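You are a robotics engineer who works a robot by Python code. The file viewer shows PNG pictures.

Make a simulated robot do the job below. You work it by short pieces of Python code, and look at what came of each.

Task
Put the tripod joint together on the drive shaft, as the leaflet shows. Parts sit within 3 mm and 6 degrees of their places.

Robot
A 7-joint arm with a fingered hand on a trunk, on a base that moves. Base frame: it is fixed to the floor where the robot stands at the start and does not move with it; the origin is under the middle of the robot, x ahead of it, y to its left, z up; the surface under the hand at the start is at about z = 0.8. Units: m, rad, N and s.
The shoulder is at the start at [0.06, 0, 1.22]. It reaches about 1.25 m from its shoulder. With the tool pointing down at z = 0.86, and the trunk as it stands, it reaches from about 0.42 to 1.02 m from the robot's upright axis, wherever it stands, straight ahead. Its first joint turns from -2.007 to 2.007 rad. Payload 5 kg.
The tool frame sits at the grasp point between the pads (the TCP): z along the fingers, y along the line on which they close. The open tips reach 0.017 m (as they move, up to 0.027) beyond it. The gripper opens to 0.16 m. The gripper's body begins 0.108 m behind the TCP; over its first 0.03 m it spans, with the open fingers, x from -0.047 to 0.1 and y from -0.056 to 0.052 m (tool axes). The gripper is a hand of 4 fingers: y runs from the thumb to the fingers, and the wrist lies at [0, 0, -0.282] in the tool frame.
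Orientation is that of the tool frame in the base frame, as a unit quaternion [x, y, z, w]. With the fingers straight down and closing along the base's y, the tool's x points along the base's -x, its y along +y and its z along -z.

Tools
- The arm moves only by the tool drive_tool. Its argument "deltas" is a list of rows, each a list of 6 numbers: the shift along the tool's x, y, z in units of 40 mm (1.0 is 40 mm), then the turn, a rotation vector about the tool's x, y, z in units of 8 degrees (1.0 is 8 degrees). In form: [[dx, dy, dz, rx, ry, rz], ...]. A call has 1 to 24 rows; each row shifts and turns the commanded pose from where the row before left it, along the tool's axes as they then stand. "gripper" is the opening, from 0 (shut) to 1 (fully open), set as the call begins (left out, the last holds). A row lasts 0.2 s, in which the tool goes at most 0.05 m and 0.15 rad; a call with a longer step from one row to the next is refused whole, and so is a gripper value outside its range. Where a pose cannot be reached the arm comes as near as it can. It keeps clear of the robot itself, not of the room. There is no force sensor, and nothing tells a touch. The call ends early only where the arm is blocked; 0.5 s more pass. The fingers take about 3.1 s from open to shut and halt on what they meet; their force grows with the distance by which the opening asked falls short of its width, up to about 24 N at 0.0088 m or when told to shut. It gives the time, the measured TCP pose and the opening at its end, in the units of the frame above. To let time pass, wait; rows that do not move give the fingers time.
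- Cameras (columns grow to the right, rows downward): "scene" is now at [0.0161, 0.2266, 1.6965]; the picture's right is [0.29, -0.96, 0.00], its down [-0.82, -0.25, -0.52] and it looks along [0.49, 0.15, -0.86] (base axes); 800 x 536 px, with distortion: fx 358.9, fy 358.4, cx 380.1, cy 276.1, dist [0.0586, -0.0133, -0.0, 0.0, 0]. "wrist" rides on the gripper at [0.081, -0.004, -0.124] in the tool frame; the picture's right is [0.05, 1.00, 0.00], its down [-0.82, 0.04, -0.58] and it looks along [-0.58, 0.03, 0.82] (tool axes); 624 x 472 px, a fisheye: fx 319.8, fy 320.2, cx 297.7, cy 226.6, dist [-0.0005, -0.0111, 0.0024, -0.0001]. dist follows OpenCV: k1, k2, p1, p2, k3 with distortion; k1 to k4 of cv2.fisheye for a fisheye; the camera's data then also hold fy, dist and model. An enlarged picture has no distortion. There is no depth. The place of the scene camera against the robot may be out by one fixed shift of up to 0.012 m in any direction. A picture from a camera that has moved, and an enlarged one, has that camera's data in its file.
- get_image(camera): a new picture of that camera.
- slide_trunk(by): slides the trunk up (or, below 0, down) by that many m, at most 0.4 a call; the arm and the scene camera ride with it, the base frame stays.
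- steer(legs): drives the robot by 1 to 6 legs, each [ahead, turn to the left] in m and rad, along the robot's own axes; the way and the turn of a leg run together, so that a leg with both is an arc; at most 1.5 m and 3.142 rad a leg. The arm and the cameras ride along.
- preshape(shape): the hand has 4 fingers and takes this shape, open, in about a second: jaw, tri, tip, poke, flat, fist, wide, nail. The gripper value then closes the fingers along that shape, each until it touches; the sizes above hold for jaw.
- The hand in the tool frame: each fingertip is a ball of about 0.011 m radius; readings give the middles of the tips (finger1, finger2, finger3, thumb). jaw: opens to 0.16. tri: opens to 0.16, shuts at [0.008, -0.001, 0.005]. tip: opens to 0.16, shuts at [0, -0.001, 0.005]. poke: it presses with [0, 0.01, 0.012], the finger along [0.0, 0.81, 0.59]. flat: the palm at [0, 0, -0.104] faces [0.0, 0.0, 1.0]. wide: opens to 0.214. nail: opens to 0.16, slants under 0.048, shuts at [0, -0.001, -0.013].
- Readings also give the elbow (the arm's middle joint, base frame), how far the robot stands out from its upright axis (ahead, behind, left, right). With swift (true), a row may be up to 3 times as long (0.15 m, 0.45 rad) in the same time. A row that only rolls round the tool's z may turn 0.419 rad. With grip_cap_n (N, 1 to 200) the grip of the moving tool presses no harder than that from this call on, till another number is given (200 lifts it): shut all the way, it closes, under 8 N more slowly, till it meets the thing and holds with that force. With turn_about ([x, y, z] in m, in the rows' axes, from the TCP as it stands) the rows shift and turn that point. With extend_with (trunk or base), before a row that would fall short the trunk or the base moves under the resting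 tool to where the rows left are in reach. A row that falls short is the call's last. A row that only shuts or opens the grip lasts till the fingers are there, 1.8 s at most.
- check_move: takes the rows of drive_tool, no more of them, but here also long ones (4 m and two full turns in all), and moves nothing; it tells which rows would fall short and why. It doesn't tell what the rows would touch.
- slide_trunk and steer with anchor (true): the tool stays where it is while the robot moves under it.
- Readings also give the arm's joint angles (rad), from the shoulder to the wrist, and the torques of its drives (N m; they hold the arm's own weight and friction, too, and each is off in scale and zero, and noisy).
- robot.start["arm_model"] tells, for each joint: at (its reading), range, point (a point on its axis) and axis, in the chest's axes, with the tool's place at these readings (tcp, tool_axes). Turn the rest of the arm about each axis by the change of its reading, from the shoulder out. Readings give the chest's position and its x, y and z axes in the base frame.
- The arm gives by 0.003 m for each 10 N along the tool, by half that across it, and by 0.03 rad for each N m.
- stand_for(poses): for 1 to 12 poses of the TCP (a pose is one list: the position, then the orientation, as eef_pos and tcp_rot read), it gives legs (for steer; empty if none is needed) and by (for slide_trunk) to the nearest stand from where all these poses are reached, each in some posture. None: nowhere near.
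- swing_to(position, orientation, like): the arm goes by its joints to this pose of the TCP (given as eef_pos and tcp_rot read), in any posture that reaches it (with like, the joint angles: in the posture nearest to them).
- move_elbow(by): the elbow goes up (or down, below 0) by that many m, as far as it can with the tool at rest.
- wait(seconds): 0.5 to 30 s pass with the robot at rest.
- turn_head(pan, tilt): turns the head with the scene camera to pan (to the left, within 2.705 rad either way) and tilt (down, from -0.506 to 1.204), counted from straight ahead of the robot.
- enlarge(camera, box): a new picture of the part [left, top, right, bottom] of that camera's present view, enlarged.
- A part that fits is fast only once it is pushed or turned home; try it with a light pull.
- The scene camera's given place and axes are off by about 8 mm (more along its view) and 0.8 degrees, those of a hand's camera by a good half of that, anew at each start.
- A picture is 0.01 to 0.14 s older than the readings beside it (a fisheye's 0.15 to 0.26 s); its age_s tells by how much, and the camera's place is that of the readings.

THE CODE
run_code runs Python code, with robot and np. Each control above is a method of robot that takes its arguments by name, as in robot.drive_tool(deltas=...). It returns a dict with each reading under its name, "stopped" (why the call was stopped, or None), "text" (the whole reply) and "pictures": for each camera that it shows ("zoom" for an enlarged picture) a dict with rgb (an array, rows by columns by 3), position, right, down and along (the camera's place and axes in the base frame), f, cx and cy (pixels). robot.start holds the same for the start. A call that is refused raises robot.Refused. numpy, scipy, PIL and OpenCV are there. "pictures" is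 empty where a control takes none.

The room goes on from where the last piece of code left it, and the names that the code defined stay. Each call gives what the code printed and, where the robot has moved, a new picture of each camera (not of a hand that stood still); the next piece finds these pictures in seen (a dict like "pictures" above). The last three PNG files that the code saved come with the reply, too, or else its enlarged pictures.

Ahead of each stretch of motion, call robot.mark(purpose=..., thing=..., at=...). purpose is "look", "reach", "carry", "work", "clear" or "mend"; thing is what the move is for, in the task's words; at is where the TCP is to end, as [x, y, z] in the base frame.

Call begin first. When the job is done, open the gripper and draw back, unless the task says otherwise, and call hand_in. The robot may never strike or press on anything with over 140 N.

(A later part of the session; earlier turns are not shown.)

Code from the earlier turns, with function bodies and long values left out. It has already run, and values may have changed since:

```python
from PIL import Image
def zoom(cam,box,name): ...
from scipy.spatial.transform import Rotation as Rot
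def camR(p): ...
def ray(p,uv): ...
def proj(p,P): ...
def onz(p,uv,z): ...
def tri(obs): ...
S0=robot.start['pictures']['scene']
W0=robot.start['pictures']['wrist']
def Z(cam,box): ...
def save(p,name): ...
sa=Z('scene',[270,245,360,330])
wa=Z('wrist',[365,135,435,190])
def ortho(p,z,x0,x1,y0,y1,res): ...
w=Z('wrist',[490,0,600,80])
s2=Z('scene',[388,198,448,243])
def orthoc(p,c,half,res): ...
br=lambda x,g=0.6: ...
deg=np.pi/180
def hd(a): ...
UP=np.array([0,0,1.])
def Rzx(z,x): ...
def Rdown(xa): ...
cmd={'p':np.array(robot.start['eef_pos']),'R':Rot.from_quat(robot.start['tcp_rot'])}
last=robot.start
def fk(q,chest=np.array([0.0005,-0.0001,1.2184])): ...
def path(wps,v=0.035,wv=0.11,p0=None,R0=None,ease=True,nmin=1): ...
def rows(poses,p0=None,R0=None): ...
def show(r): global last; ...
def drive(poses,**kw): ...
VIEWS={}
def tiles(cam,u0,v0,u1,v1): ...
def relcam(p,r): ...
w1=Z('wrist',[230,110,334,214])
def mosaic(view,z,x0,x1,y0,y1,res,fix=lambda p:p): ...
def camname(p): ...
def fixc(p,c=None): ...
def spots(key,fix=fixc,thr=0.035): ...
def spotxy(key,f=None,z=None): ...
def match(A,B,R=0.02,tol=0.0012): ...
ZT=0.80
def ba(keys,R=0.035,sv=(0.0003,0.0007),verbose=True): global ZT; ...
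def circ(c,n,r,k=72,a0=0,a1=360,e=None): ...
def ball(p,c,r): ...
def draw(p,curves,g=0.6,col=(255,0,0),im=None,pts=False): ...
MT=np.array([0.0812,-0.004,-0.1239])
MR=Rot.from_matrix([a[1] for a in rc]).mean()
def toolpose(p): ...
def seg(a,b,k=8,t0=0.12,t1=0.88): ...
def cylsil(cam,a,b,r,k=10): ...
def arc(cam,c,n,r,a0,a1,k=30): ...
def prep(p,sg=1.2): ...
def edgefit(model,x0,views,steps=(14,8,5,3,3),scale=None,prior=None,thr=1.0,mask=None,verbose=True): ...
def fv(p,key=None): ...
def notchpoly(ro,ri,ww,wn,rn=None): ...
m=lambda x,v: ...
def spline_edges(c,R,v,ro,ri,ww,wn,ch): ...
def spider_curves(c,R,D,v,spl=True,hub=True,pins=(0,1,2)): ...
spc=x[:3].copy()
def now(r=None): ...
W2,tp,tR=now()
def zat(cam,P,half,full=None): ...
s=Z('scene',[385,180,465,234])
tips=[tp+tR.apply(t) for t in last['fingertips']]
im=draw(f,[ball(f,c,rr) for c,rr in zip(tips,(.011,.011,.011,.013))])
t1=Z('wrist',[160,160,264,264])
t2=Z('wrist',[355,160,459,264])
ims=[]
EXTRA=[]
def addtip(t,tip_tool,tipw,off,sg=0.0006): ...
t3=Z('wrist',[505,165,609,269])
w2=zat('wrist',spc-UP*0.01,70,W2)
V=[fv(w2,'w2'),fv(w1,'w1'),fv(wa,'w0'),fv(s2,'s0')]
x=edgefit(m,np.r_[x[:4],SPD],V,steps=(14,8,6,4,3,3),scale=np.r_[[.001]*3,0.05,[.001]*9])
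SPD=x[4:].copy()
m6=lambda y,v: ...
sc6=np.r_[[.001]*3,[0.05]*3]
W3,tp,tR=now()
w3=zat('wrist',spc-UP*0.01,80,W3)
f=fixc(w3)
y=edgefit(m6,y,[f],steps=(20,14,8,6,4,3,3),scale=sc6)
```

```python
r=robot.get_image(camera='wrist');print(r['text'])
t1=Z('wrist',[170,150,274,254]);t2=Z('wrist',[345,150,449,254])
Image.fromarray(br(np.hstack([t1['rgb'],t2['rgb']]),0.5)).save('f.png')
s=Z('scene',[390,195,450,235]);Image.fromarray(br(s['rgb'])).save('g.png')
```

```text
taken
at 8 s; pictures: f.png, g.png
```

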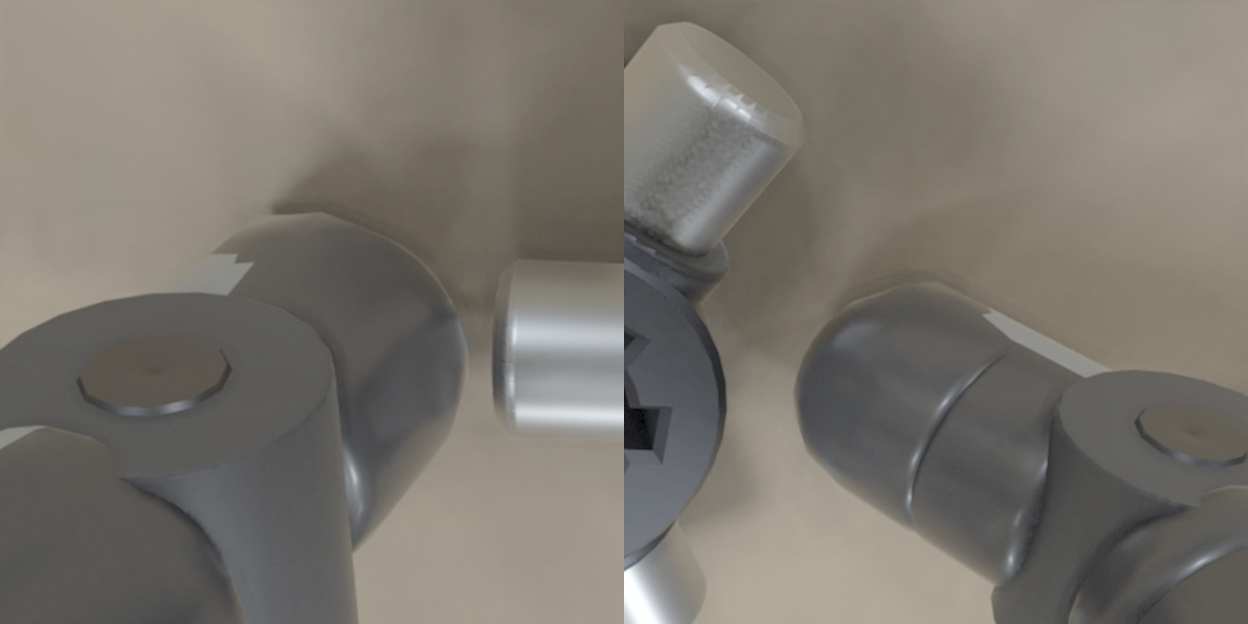

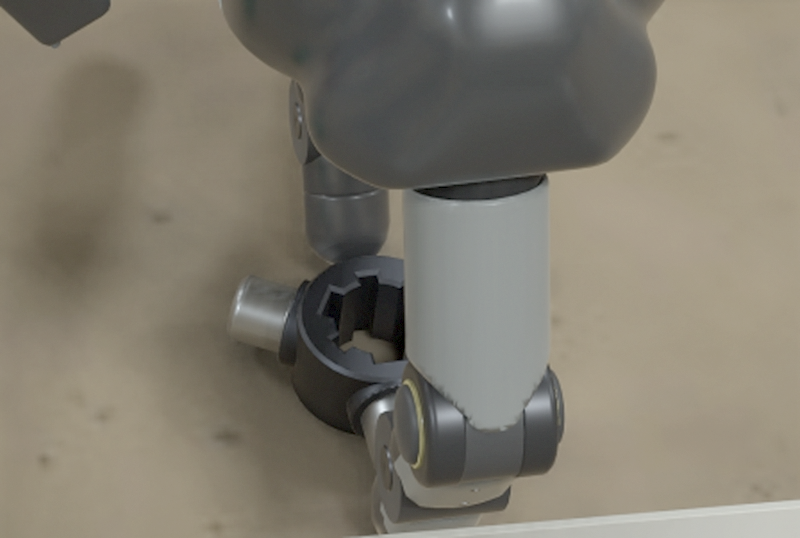

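```python
r=drive([(cmd['p']+np.array([0,0,0.0044]),cmd['R'])]*3,gripper=0.0)
W3,tp,tR=now()
w3=zat('wrist',spc-UP*0.01,80,W3);f=fixc(w3)
y=edgefit(m6,y,[f],steps=(20,14,8,6,4,3,3),scale=sc6);print(y[:3],y[3:]/deg)
print('spider in tool',tR.inv().apply(y[:3]-tp)*1e3)
Image.fromarray(draw(f,m6(y,f))).save('g.png')
```

```text
t 9.5 stopped None pos [0.7639 0.3145 0.8191] err mm [-1.3464  0.761   0.8736] rot err deg [-0.158  -0.0357  0.0233] open 0.0495
 tips [[0.0295, 0.1019, 0.0016], [0.0002, 0.0356, 0.0063], [-0.0302, 0.1018, 0.0025], [0.0004, -0.0364, 0.0034]]
 q [-0.401, 1.038, 0.031, 1.435, -0.047, 0.67, 0.01] tau [0.88, -33.92, 3.01, -13.51, -0.23, -0.28, -0.01] elbow [0.4774, 0.1809, 1.4348] chest [0.0006, 0.0001, 1.2184]
 cam-derived tcp [0.763  0.3154 0.8183] err mm [-2.2235  1.62    0.1197] rot err [-0.2239 -0.0969 -0.2384]
fit: [(216, 251, 0.26)]
[0.7712 0.3204 0.8195] [206.1458  -0.0204   0.3662]
spider in tool [ 1.0494  9.4926 -1.1644]
at 10 s; pictures: scene, wrist, g.png
```

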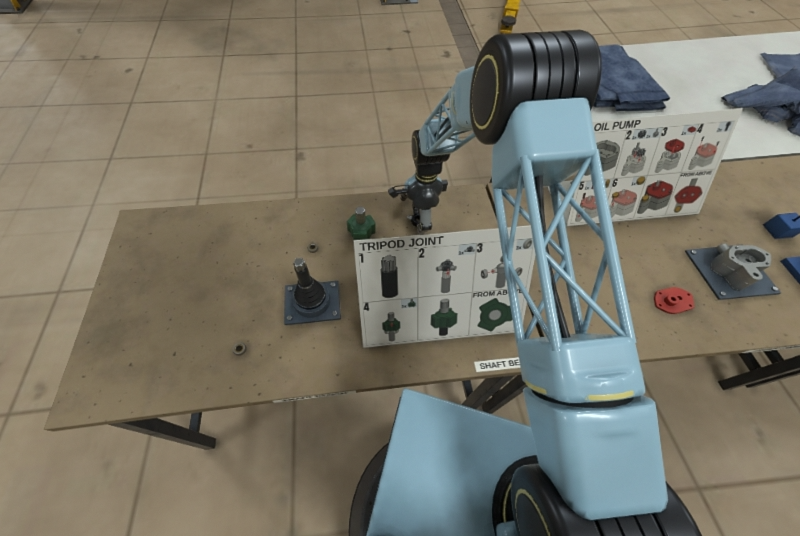

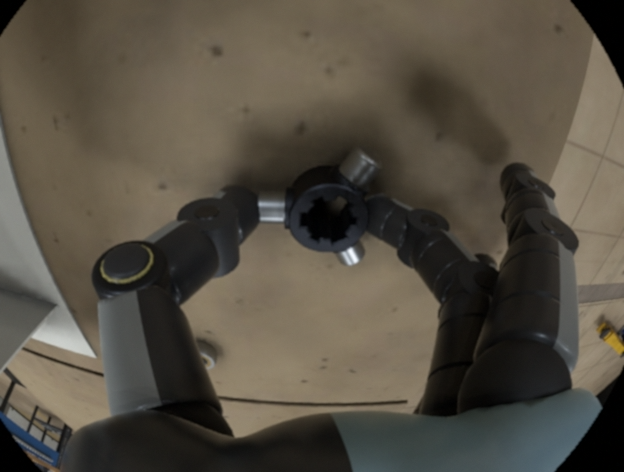

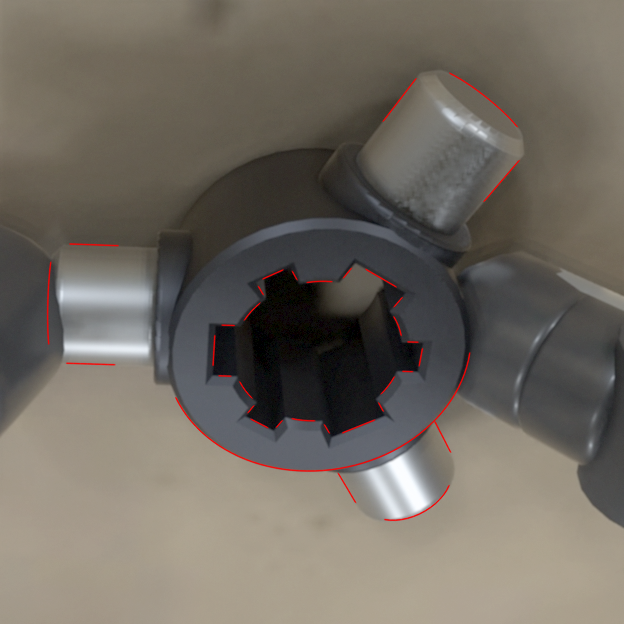

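```python
ys=y.copy()
SPT=(tR.inv().apply(y[:3]-tp), tR.inv()*Rot.from_rotvec([y[4],y[5],0])*Rot.from_rotvec([0,0,y[3]]))
A=fv(sa,'s0');B=fv(w,'w0')
print('shaft top',tri([(A,(298,104)),(B,(540,329))]))
ZP=ZT+0.011
pl=[onz(A,uv,ZP) for uv in [(212,255),(545,226),(560,466),(207,499)]];print(np.mean(pl,0))
print('leaf top', tri([(fv(S0,'s0'),(540,225)),(fv(W0,'w0'),(208,113))]), tri([(fv(S0,'s0'),(354,240)),(B,(381,416))]))
print('leaf bottom',[onz(fv(S0,'s0'),uv,ZT) for uv in [(363,348),(521,332)]])
sh=Z('scene',[278,250,326,282]);f=fixc(sh)
top=tri([(A,(298,104)),(B,(540,329))])[0]
Image.fromarray(br(sh['rgb'])).save('f.png')
Image.fromarray(br(orthoc(f,top,0.02,0.00005))).save('g.png')
```

```text
shaft top (array([0.4075, 0.5323, 1.0065]), [0.00014684733783471392, 0.00014684733783491716])
[0.4059 0.5317 0.8086]
leaf top (array([0.6217, 0.03  , 1.0611]), [0.00040086821769667793, 0.00040086821769666964]) (array([0.461 , 0.4146, 1.0643]), [0.0002953537970646295, 0.00029535379706478396])
leaf bottom [array([0.3224, 0.3588, 0.7976]), array([ 0.4852, -0.0288,  0.7976])]
at 10 s; pictures: f.png, g.png
```

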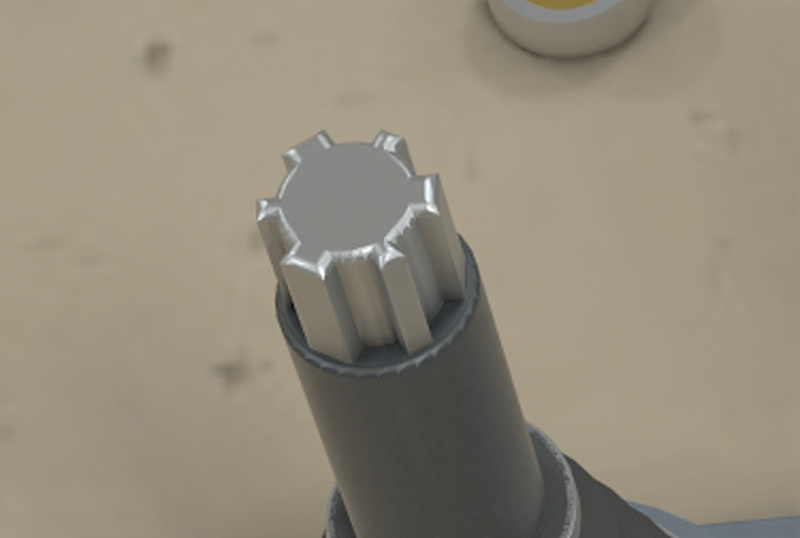

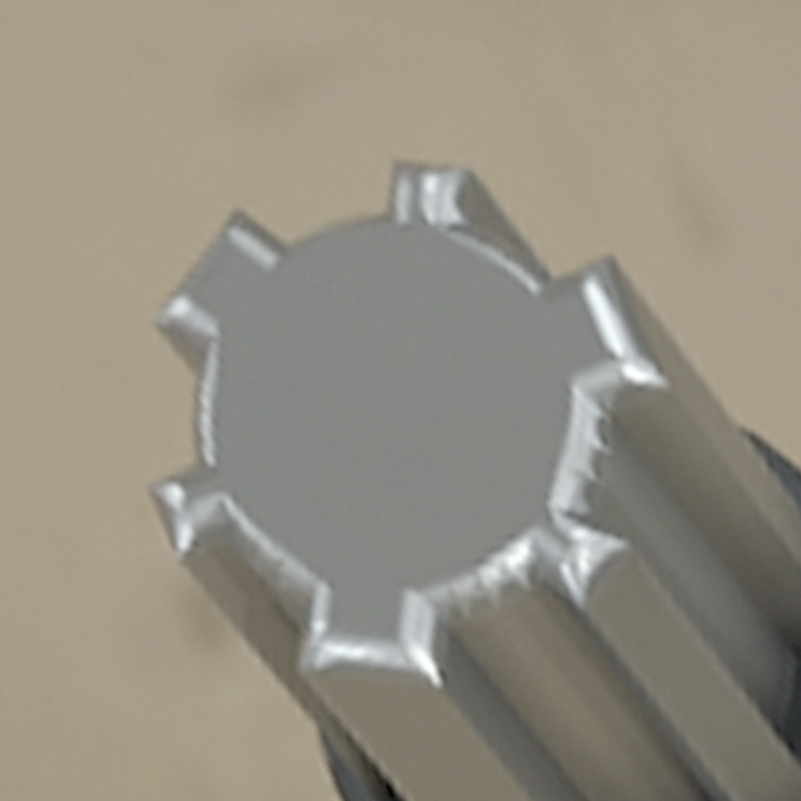

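```python
SH=np.array([0.4068,0.5321,1.0065]);sha=172.95
def tool_for(c,R,T):
    """tool pose that puts the held part (T = pose in tool) at c,R"""
    Rt=R*T[1].inv();return c-Rt.apply(T[0]),Rt
hp_,hR=tool_for(SH+UP*(0.0214+0.08),Rot.from_rotvec([0,0,sha*deg]),SPT)
hR=Rdown(sha-90-(y[3]/deg-90-115.46));print(hp_,hR.as_matrix())
robot.mark(purpose='carry',thing='spider',at=[float(hp_[0]),float(hp_[1]),1.006])
p0=cmd['p']
P=path([(p0+[0,0,0.03],cmd['R']),(np.array([0.70,0.375,1.02]),Rdown(108)),(np.array([0.54,0.49,1.125]),Rdown(93)),(hp_,hR)],v=0.035)
print(len(P));r=drive(P)
W4,tp,tR=now()
```

```text
[0.3973 0.5324 1.1067] [[ 0.1346  0.9909  0.    ]
 [ 0.9909 -0.1346  0.    ]
 [ 0.      0.     -1.    ]]
19
t 13.8 stopped None pos [0.3988 0.5348 1.1076] err mm [1.5406 2.4304 0.9124] rot err deg [-0.259  -0.2262  0.1939] open 0.0493
 tips [[0.0303, 0.0991, 0.0027], [0.0002, 0.0356, 0.0063], [-0.0292, 0.0994, 0.0026], [0.0004, -0.0364, 0.0034]]
 q [-1.054, 0.44, -0.059, 1.829, 0.026, 0.874, 1.117] tau [-1.58, -23.92, 3.07, -15.52, -0.27, -0.13, -0.12] elbow [0.1856, 0.2208, 1.6506] chest [-0.0003, 0.0011, 1.2192]
 cam-derived tcp [0.3971 0.5337 1.1074] err mm [-0.185   1.3094  0.7309] rot err [-0.2422 -0.2122 -0.0124]
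at 14 s; pictures: scene, wrist
```

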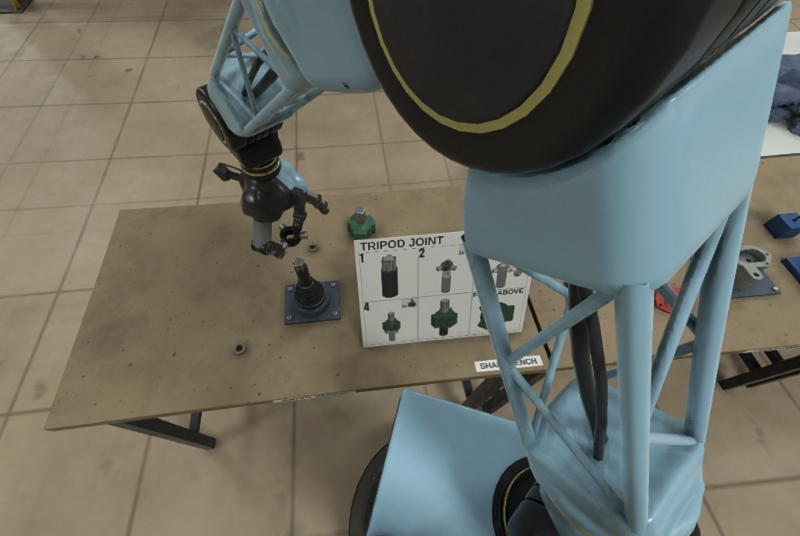

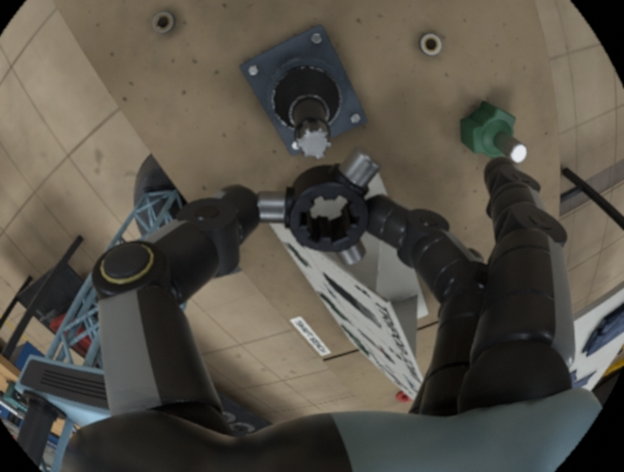

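```python
S4=robot.get_image(camera='scene')['pictures']['scene']
VIEWS['w4']=dict(full=W4,tiles=tiles('wrist',100,0,560,200),read=last)
VIEWS['s4']=dict(full=S4,tiles=tiles('scene',150,185,400,400),read=last)
print(spots('w4'),spots('s4'));ba(list(VIEWS),R=0.008,sv=(0.0005,0.0015))
w4a=Z('wrist',[262,70,366,174]);w4b=Z('wrist',[250,135,394,279]);s4=Z('scene',[245,215,355,289])
save(w4a,'f.png');save(s4,'g.png')
```

```text
75 97
s0 135 rms mm 0.072 dv [ 0.0456 -0.0825  0.0458 -0.12    0.0488  0.0766]
w0 89 rms mm 0.064 dv [-0.1041  0.0737 -0.3751 -0.8323  0.5136  1.1244]
w1 39 rms mm 0.071 dv [-0.5337 -0.2687 -0.1502 -0.3618 -0.442  -1.8836]
s1 56 rms mm 0.091 dv [0.0577 0.0064 0.0311 0.1085 0.0556 0.0299]
w2 35 rms mm 0.080 dv [ 0.2782 -0.359   0.2643  0.8485 -1.3552 -0.801 ]
w4 66 rms mm 0.054 dv [ 0.5818  0.1553 -0.0272  1.2158  2.6076  1.0658]
s4 95 rms mm 0.064 dv [-0.1042  0.0749 -0.0754  0.0147 -0.0748 -0.0986]
wrist [-6.469  -1.9475 -2.5868  4.4418  6.2687 -3.6106] sd [0.412  0.3851 0.6703 0.7603 1.0843 1.279 ]
scene [-3.2348 -4.5591  5.2543  1.3511 11.8553  3.1873] sd [1.0896 0.6795 1.2286 0.5228 0.8275 1.1643]
ZT 0.7972752485931303 0.000725625018553785
at 14 s; pictures: f.png, g.png
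```

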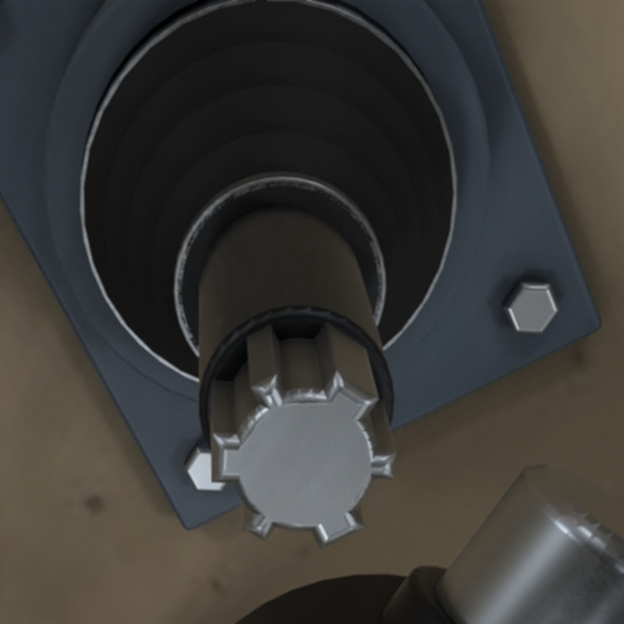

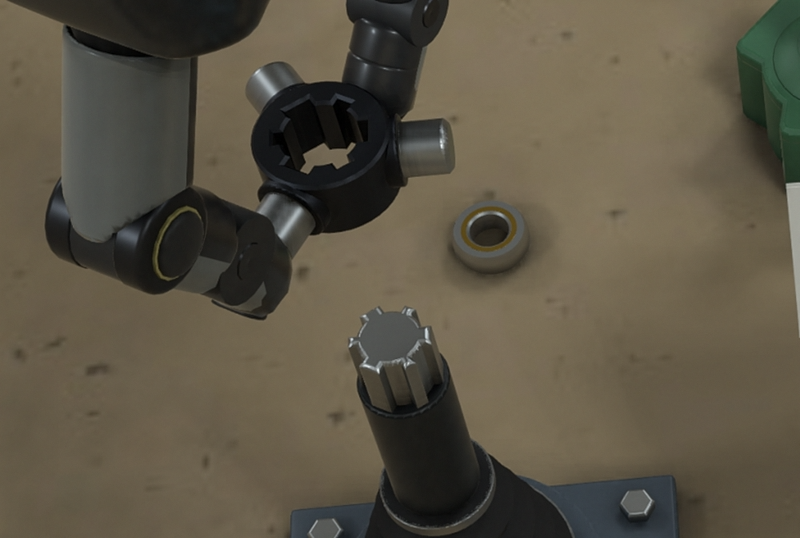

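```python
def shaft_curves(c,a,D,v,top=True,body=(0.004,0.035)):
    rt,ro,ww,wn,ch,Rs,hs=D;cam=v['position'];R=Rot.from_rotvec([0,0,a]);out=[]
    cl=R.inv().apply(cam-c);cl/=np.linalg.norm(cl)
    if top:
        for i in range(6):
            e=hd(60*i);f=hd(60*i+90);w=(ww if i%2==0 else wn)/2
            em=hd(60*i+30)
            if em@cl>-0.1: out.append(c+R.apply(circ([0,0,0],UP,rt,6,60*i+20,60*i+40,e=[1,0,0])))
            else: out.append(c+R.apply(circ([0,0,-ch],UP,rt+ch,6,60*i+21,60*i+39,e=[1,0,0])))
            if e@cl<0: out.append(c+R.apply(seg(ro*e-w*f,ro*e+w*f,6,0.15,0.85)-UP*ch))
            for sg in(1,-1):
                if sg*f@cl<-0.05: out.append(c+R.apply(seg((rt+ch)*e+sg*w*f,ro*e+sg*w*f,4,0.2,0.85)-UP*ch))
    out+=cylsil(cam,c-UP*(hs+body[0]),c-UP*(hs+body[1]),Rs,20)
    out.append(arc(cam,c-UP*(hs+0.0008),UP,Rs,-70,70,30))
    return out
ms=lambda x,v:shaft_curves(x[:3],x[3],x[4:],v)
V=[fv(w4a,'w4'),fv(s4,'s4'),fv(sa,'s0')]
c0,e=tri([(V[0],(305,463)),(V[1],(390,337))]);print(c0,e)
xs=edgefit(ms,np.r_[c0,sha*deg,0.0092,0.0128,0.0069,0.0037,0.0012,0.0145,0.0215],V,steps=(8,5,4,3,3),scale=np.r_[[.001]*3,0.05,[.001]*7]);print(xs[:3],xs[3]/deg,xs[4:]*1e3)
Image.fromarray(np.hstack([draw(V[0],ms(xs,V[0]))[200:600,130:480],draw(V[1],ms(xs,V[1]))[138:538,250:550]])).resize((1300,800),Image.BICUBIC).save('f.png')
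V2=[fv(w4b,'w4'),fv(s4,'s4')]
c1=tp+tR.apply(SPT[0])
y=edgefit(m6,np.r_[c1,sha*deg,0,0],V2[:1],steps=(20,14,8,6,4,3,3),scale=sc6);print('wrist only',y[:3],y[3:]/deg)
y2=edgefit(m6,y,V2,steps=(8,6,4,3,3),scale=sc6);print('both',y2[:3],y2[3:]/deg)
Image.fromarray(np.hstack([draw(V2[0],m6(y2,V2[0]))[:538],draw(V2[1],m6(y2,V2[1]))[:,150:600]])).save('g.png')
```

```text
[0.4062 0.5331 1.0052] [0.00016090375467980614, 0.00016090375467982764]
fit: [(117, 148, 0.48), (132, 148, 0.39), (133, 148, 0.41)]
[0.4061 0.5333 1.0053] 173.16047525867646 [ 9.9846 12.0667  5.3742  2.0907 -0.4328 14.8119 19.5515]
fit: [(214, 251, 0.31)]
wrist only [0.4078 0.5337 1.1083] [173.5809  -0.4524   0.1772]
fit: [(210, 251, 0.36), (150, 251, 1.59)]
both [0.4078 0.5338 1.1084] [173.4735  -0.2132   0.4781]
at 14 s; pictures: f.png, g.png
```

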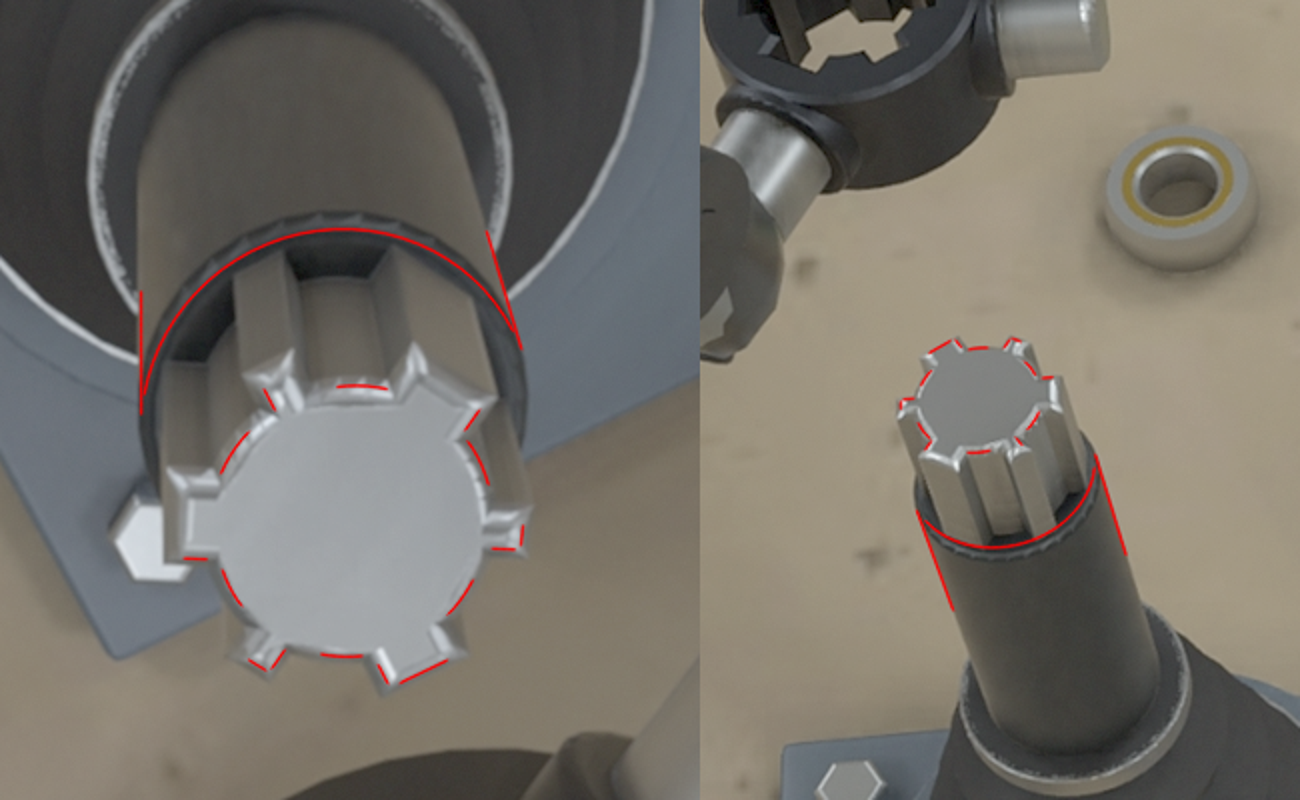

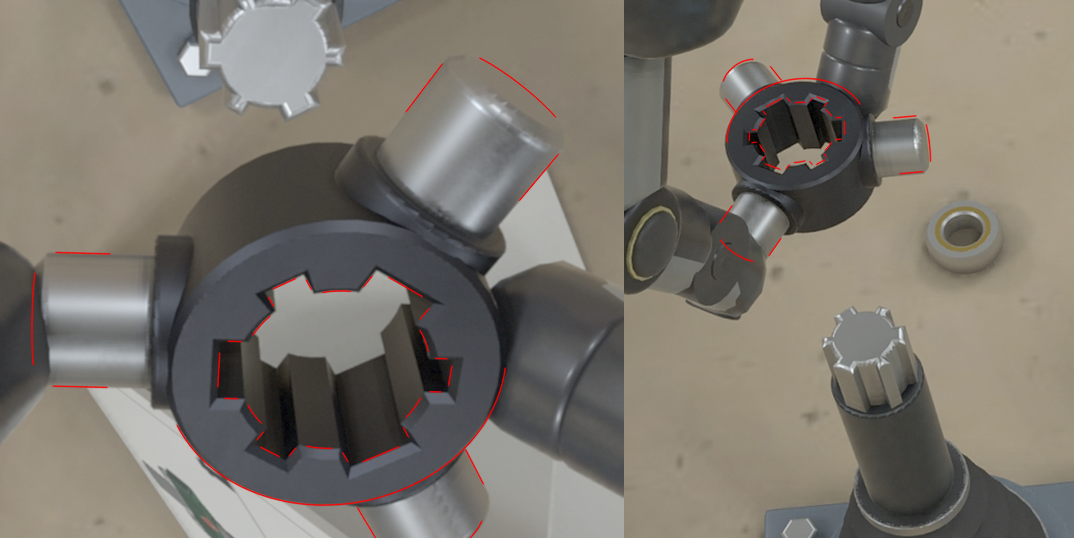

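```python
SH=np.array([0.4061,0.5332,1.0053]);sha=173.1
def Rsp(y): return Rot.from_rotvec([y[4],y[5],0])*Rot.from_rotvec([0,0,y[3]])
def moved(c,R,c2,R2):
    """commanded tool pose that takes a held part from (c,R) to (c2,R2)"""
    dR=R2*R.inv();return c2+dR.apply(cmd['p']-c),dR*cmd['R']
ym=(y+y2)/2;ym[:3]+=[-0.0002,-0.0002,-0.0004]
tgt=moved(ym[:3],Rsp(ym),SH+UP*(0.0214+0.004),Rot.from_rotvec([0,0,sha*deg]))
r=drive(path([tgt],v=0.02))
W5,tp,tR=now();S5=robot.get_image(camera='scene')['pictures']['scene']
w5=Z('wrist',[260,130,400,270]);s5=Z('scene',[262,238,338,290])
Image.fromarray(br(w5['rgb'])).save('f.png');Image.fromarray(br(s5['rgb'])).save('g.png')
```

```text
t 15.3 stopped None pos [0.3959 0.5345 1.0298] err mm [0.1054 2.4154 0.4371] rot err deg [-0.1056  0.07    0.136 ] open 0.0493
 tips [[0.0303, 0.0991, 0.0027], [0.0002, 0.0356, 0.0063], [-0.0292, 0.0994, 0.0026], [0.0004, -0.0364, 0.0034]]
 q [-1.049, 0.532, -0.051, 1.883, 0.037, 0.721, 1.119] tau [0.77, -25.82, 2.06, -14.24, -0.36, -0.28, 0.05] elbow [0.2054, 0.2514, 1.6261] chest [-0.0005, 0.0012, 1.2192]
 cam-derived tcp [0.3951 0.5334 1.0301] err mm [-0.6524  1.3022  0.7091] rot err [-0.1277 -0.0076  0.0574]
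at 15 s; pictures: scene, wrist, f.png, g.png
```

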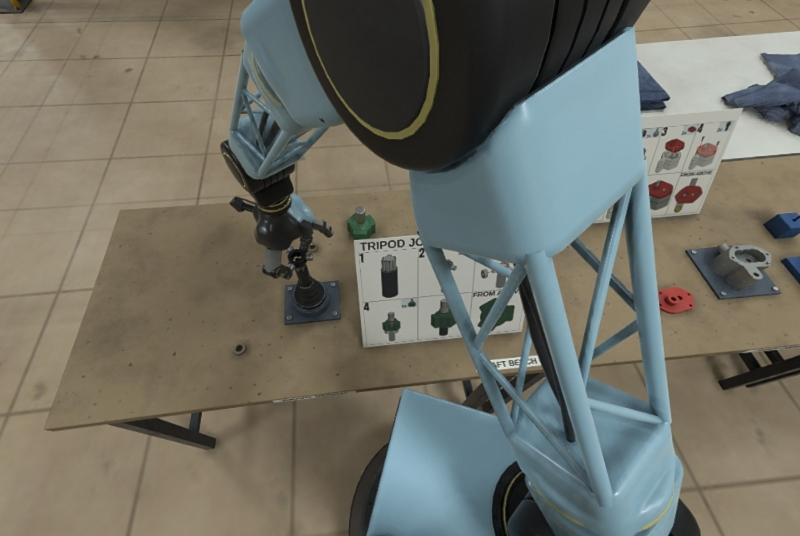

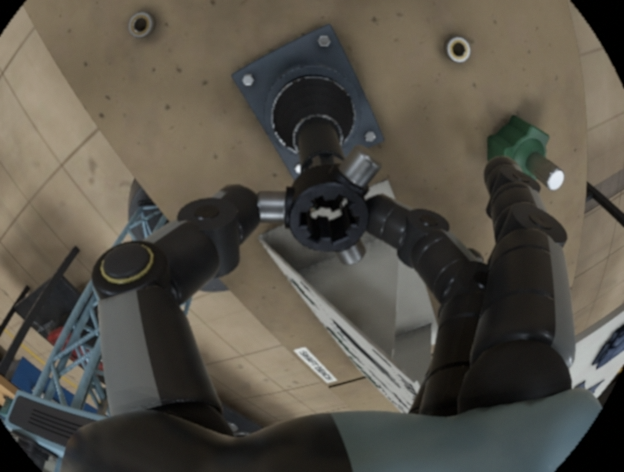

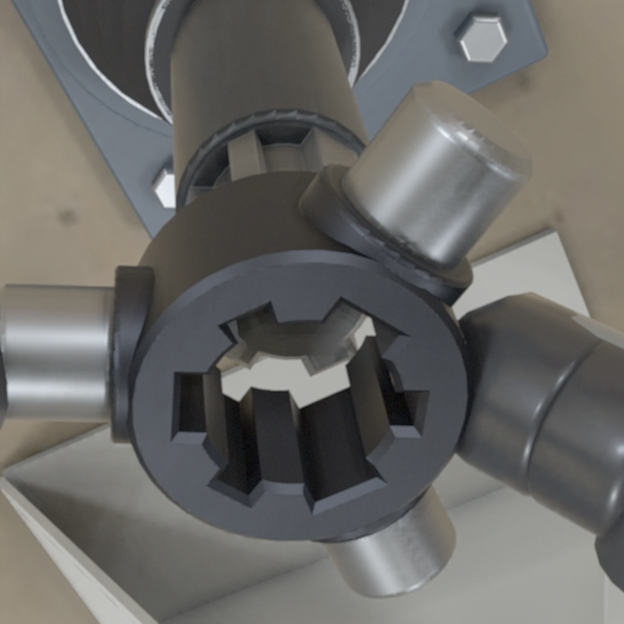

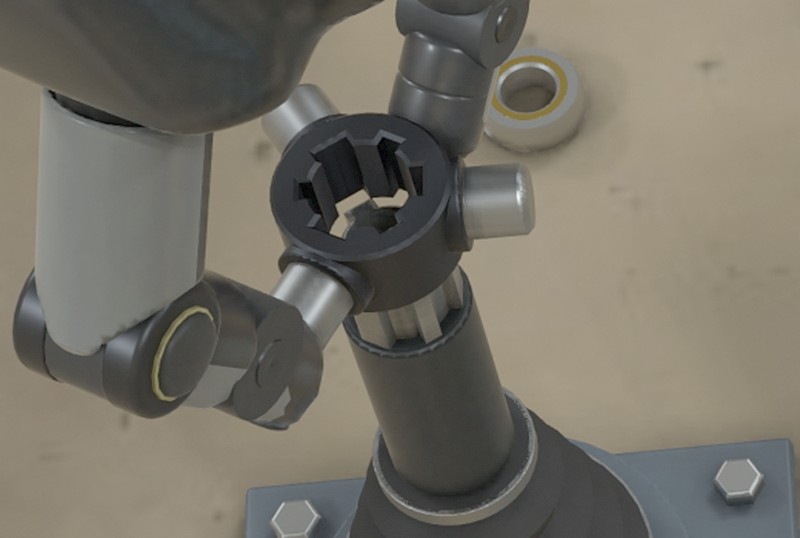

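```python
VIEWS['w5']=dict(full=W5,tiles=tiles('wrist',70,0,560,200),read=last)
VIEWS['s5']=dict(full=S5,tiles=tiles('scene',150,185,400,400),read=last)
print(spots('w5'),spots('s5'));ba(list(VIEWS),R=0.008,sv=(0.0006,0.002),verbose=False)
SHD=xs[4:].copy()
def shaft_body(c,v,b=(0.004,0.035)):
    Rs,hs=SHD[5:7];cam=v['position']
    return cylsil(cam,c-UP*(hs+b[0]),c-UP*(hs+b[1]),Rs,20)+[arc(cam,c-UP*(hs+0.0008),UP,Rs,-55,35,30)]
V0=[fv(w4a,'w4'),fv(s4,'s4'),fv(sa,'s0')]
print('top by click',tri([(V0[0],(305,463)),(V0[1],(390,337))]))
cA=edgefit(lambda x,v:shaft_body(x,v),SH,V0,steps=(5,4,3,3));print('shaft earlier',cA)
V=[fv(w5,'w5'),fv(s5,'s5')]
cB=edgefit(lambda x,v:shaft_body(x,v),cA,V,steps=(5,4,3,3));print('shaft now',cB)
y0=np.r_[SH+UP*0.0254,sha*deg,0,0]
ya=edgefit(m6,y0,V[:1],steps=(14,8,6,4,3,3),scale=sc6);print('wrist',ya[:3],ya[3:]/deg)
m6s=lambda y,v:spider_curves(y[:3],Rsp(y),SPD,v,pins=(1,))
yb=edgefit(m6s,ya,V[1:],steps=(8,6,4,3,3),scale=sc6,prior=lambda x:(x-ya)/np.r_[[.0005]*3,[0.003]*3]);print('scene',yb[:3],yb[3:]/deg)
Image.fromarray(draw(V[0],m6(ya,V[0])+shaft_body(cB,V[0]))).save('f.png');Image.fromarray(draw(V[1],m6s(yb,V[1])+shaft_body(cB,V[1]))).save('g.png')
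```

```text
54 91
wrist [-6.3903 -1.9181 -2.3907  4.2658  5.8387 -3.1065] sd [0.4181 0.394  0.6974 0.8936 1.1741 1.3648]
scene [-3.4423 -4.5738  6.1931  1.3677 12.1906  3.3937] sd [1.0903 0.6591 1.2642 0.5037 0.8371 1.1869]
ZT 0.7970076305261938 0.000753135935984128
top by click (array([0.4065, 0.533 , 1.0049]), [0.00015109722332201517, 0.00015109722332199465])
fit: [(60, 70, 0.56), (67, 70, 0.14), (67, 70, 0.23)]
shaft earlier [0.4062 0.5329 1.0041]
fit: [(59, 70, 0.45), (69, 70, 0.33)]
shaft now [0.4062 0.5329 1.0035]
fit: [(192, 251, 0.3)]
wrist [0.4044 0.5333 1.032 ] [173.1533  -0.0664   0.164 ]
fit: [(165, 191, 0.3)]
scene [0.4038 0.5327 1.0315] [173.0179  -0.1606   0.2073]
at 15 s; pictures: f.png, g.png
```

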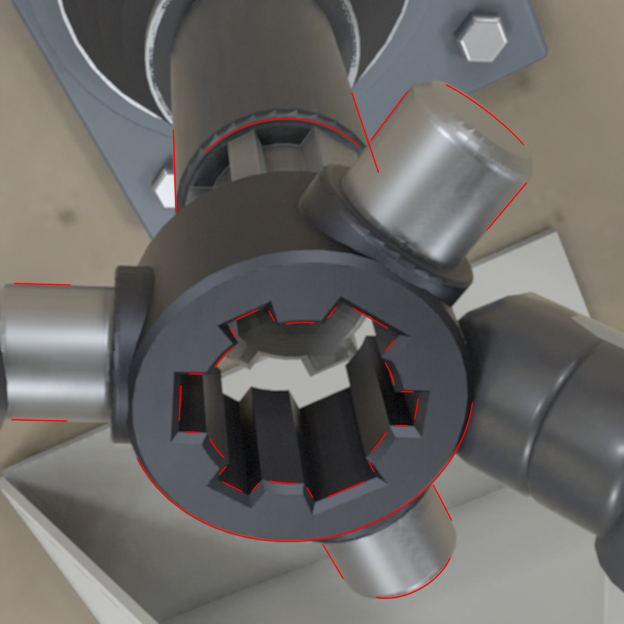

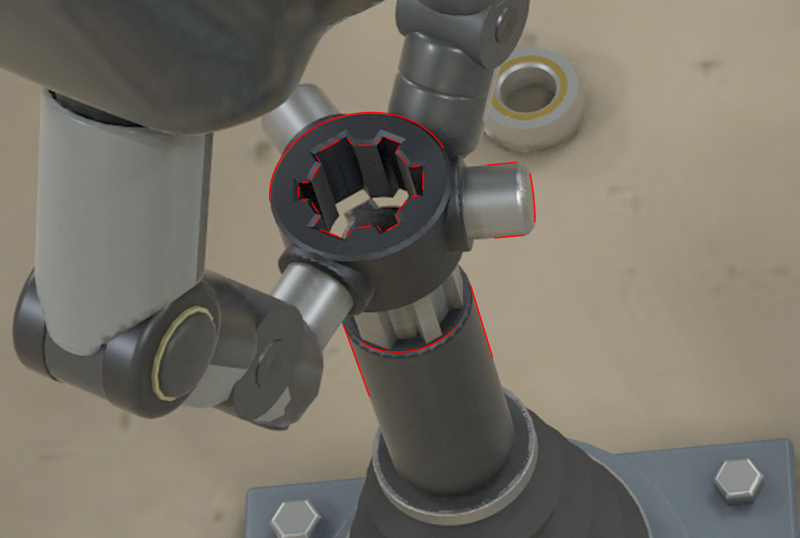

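```python
SH=np.array([0.4063,0.5329,1.0048])
r=drive(path([(cmd['p']+np.array([0.0020,-0.0001,-0.0035]),cmd['R'])],nmin=2))
def relfit(y0,verbose=True):
    Wf=robot.get_image(camera='wrist')['pictures']['wrist']
    wv=fixc(Z('wrist',[260,130,400,270]));sv_=fixc(Z('scene',[262,238,338,290]))
    out=[]
    for v,mm in ((wv,m6),(sv_,m6s)):
        c=edgefit(lambda x,v:shaft_body(x,v,(0.006,0.035)),cB,[v],steps=(12,8,5,4,3,3),prior=lambda x:(x-cB)/0.002,verbose=False)
        sh=c-cB
        y1=y0.copy();y1[:3]+=sh
        yy=edgefit(mm,y1,[v],steps=(20,14,8,6,4,3,3) if v is wv else (8,6,4,3,3),scale=sc6,prior=None if v is wv else (lambda x:(x-y1)/np.r_[[.0005]*3,[0.003]*3]),verbose=False)
        out.append(draw(v,mm(yy,v)+shaft_body(c,v,(0.006,0.035)))[:538])
        yy[:3]-=sh;y0=yy.copy()
        print('shift',sh*1e3,'spider-shaft mm',(yy[:3]-SH)*1e3,'ang',yy[3:]/deg)
    Image.fromarray(np.hstack(out)).save('g.png');return y0
yy=relfit(ya+np.r_[0.002,0,-0.0035,0,0,0])
```

```text
t 16.1 stopped None pos [0.3963 0.5339 1.0273] err mm [-1.4946  1.9154  1.4371] rot err deg [-0.1056  0.07    0.136 ] open 0.0493
 tips [[0.0303, 0.0991, 0.0027], [0.0002, 0.0356, 0.0063], [-0.0292, 0.0994, 0.0026], [0.0004, -0.0364, 0.0034]]
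 q [-1.047, 0.536, -0.051, 1.887, 0.037, 0.714, 1.115] tau [0.69, -25.14, 0.75, -13.77, -0.26, -0.25, 0.0] elbow [0.2063, 0.2524, 1.6289] chest [-0.0005, 0.0011, 1.2192]
shift [0.945  0.292  0.5179] spider-shaft mm [-0.866  -0.5321 21.3175] ang [173.0975   0.0776   0.2673]
shift [-0.276  -0.1417  0.4301] spider-shaft mm [-0.364  -0.7148 21.7406] ang [173.0011  -0.0221   0.2446]
at 16 s; pictures: scene, wrist, g.png
```

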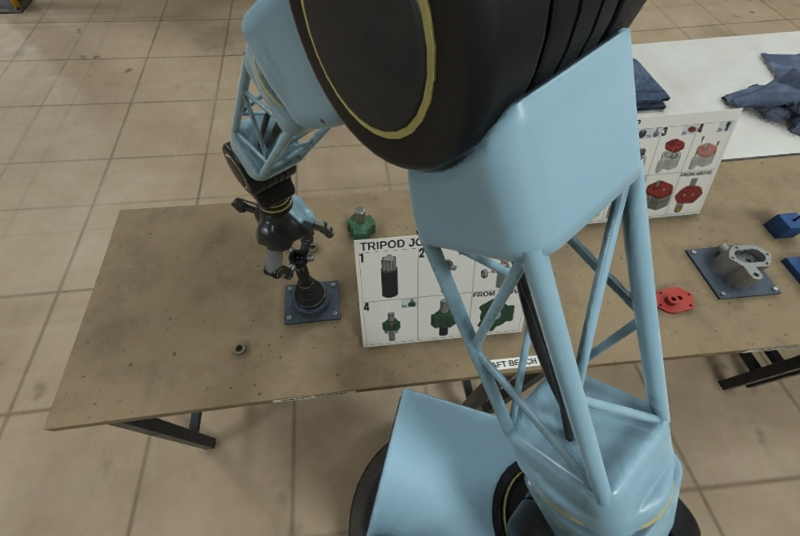

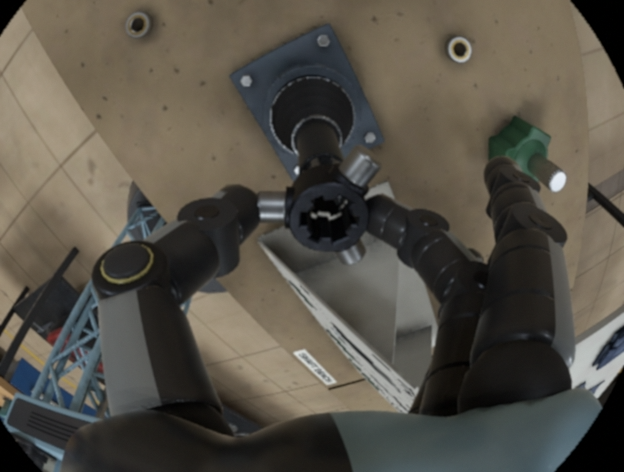

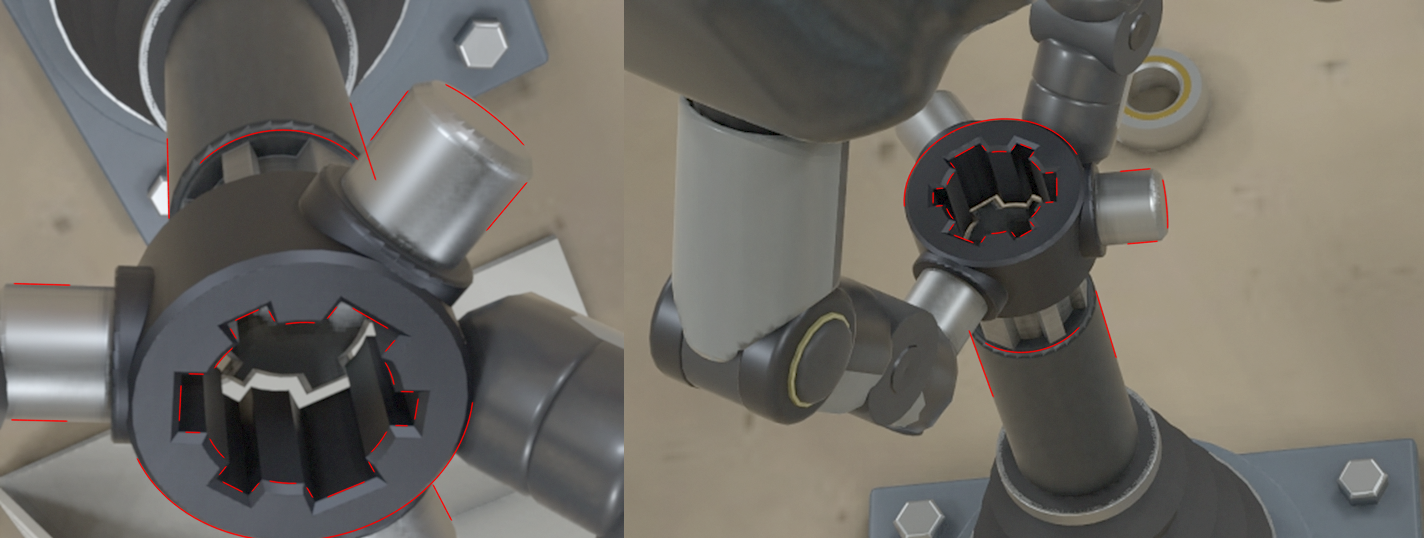

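```python
robot.mark(purpose='work',thing='spider onto the drive shaft',at=[0.397,0.533,1.004])
p0=cmd['p']+np.array([0.0005,0.0004,0])
r=drive([(p0-UP*d,cmd['R']) for d in (0.0015,0.004,0.008,0.013)])
yy=relfit(yy+np.r_[0.0005,0.0004,-0.013,0,0,0])
```

```text
t 17.4 stopped None pos [0.3977 0.5334 1.0125] err mm [-0.5946  1.0154 -0.3629] rot err deg [-0.1053  0.0701  0.0494] open 0.0493
 tips [[0.0303, 0.0991, 0.0027], [0.0002, 0.0356, 0.0063], [-0.0292, 0.0994, 0.0026], [0.0004, -0.0364, 0.0034]]
 q [-1.045, 0.557, -0.049, 1.887, 0.038, 0.691, 1.115] tau [-0.08, -25.67, 1.32, -14.56, -0.49, -0.29, -0.04] elbow [0.2121, 0.2588, 1.6198] chest [-0.0006, 0.001, 1.2192]
shift [-0.0357  0.6364 -3.7864] spider-shaft mm [ 0.3889  0.8777 12.1596] ang [173.111    0.1375   0.3735]
shift [-0.4319 -0.2568  0.7639] spider-shaft mm [-1.0922 -0.7514 10.4889] ang [173.1612  -0.0733   0.3401]
at 17 s; pictures: scene, wrist, g.png
```

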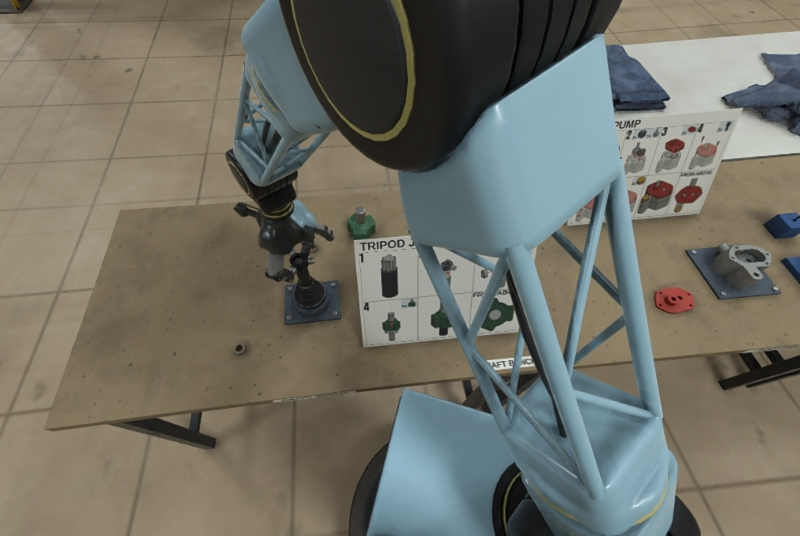

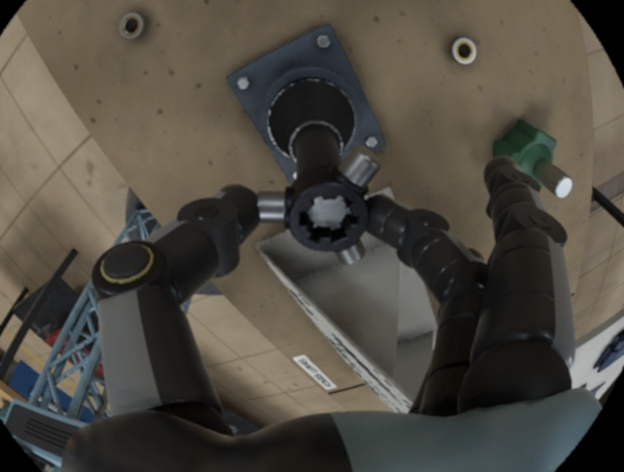

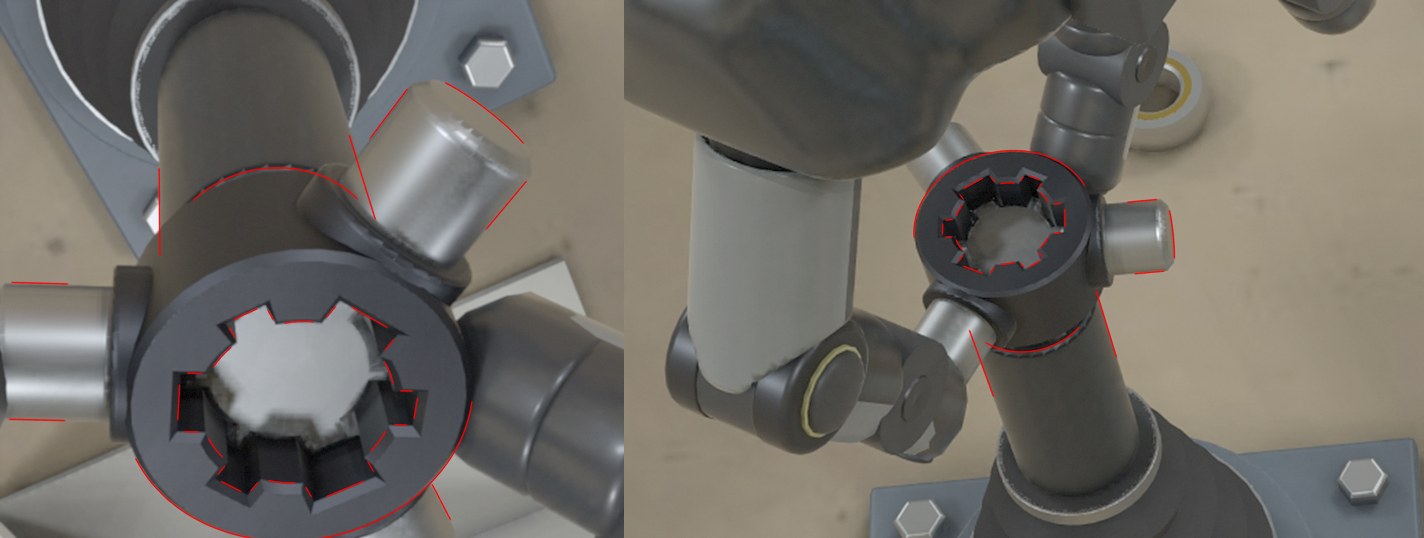

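```python
p0=cmd['p'].copy()
r=drive([(p0-UP*d,cmd['R']) for d in (0.004,0.008,0.011,0.013,0.0145)])
W6,tp,tR=now()
def spfit(y0,name='g.png'):
    wv=fixc(Z('wrist',[260,130,400,270]));sv_=fixc(Z('scene',[262,238,338,290]))
    yw=edgefit(m6,y0,[wv],steps=(20,14,8,6,4,3,3),scale=sc6,verbose=False)
    y1=np.r_[SH[:2],yw[2],sha*deg,0,0]
    ysn=edgefit(m6s,y1,[sv_],steps=(14,8,6,4,3,3),scale=sc6,prior=lambda x:(x-y1)/np.r_[.0002,.0002,.003,[0.003]*3],verbose=False)
    tp,tR=toolpose(robot.get_image(camera='wrist')['pictures']['wrist'])
    print('wrist',(yw[:3]-SH)*1e3,yw[3:]/deg,'in tool',tR.inv().apply(yw[:3]-tp)*1e3);print('scene',(ysn[:3]-SH)*1e3,ysn[3:]/deg)
    Image.fromarray(np.hstack([br(wv['rgb'])[86:],br(sv_['rgb'])])).save(name);return yw
yw=spfit(np.r_[tp+tR.apply(SPT[0]),sha*deg,0,0]);print(SPT[0]*1e3)
```

```text
t 18.4 stopped None pos [0.3979 0.5323 1.0034] err mm [-0.3946 -0.0846  5.0371] rot err deg [-0.0302 -0.0166  0.0494] open 0.0493
 tips [[0.0303, 0.0991, 0.0027], [-0.0009, 0.0355, 0.0049], [-0.0292, 0.0994, 0.0026], [0.0004, -0.0364, 0.0034]]
 q [-1.045, 0.572, -0.049, 1.89, 0.038, 0.672, 1.115] tau [0.4, -22.2, 1.35, -10.41, -0.3, -0.69, -0.11] elbow [0.2158, 0.2668, 1.6168] chest [-0.0008, 0.0007, 1.2194]
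 cam-derived tcp [0.3974 0.5342 1.0026] err mm [-0.9435  1.8093  4.2639] rot err [-0.0307 -0.0856  0.0857]
wrist [ 0.5636  0.1311 -1.5452] [172.9754   2.8203  -1.1176] in tool [ 0.189   9.5854 -0.5651]
scene [-0.0398  0.0127 -0.646 ] [172.8256   0.0988   0.1433]
[ 1.0494  9.4926 -1.1644]
at 18 s; pictures: scene, wrist, g.png
```

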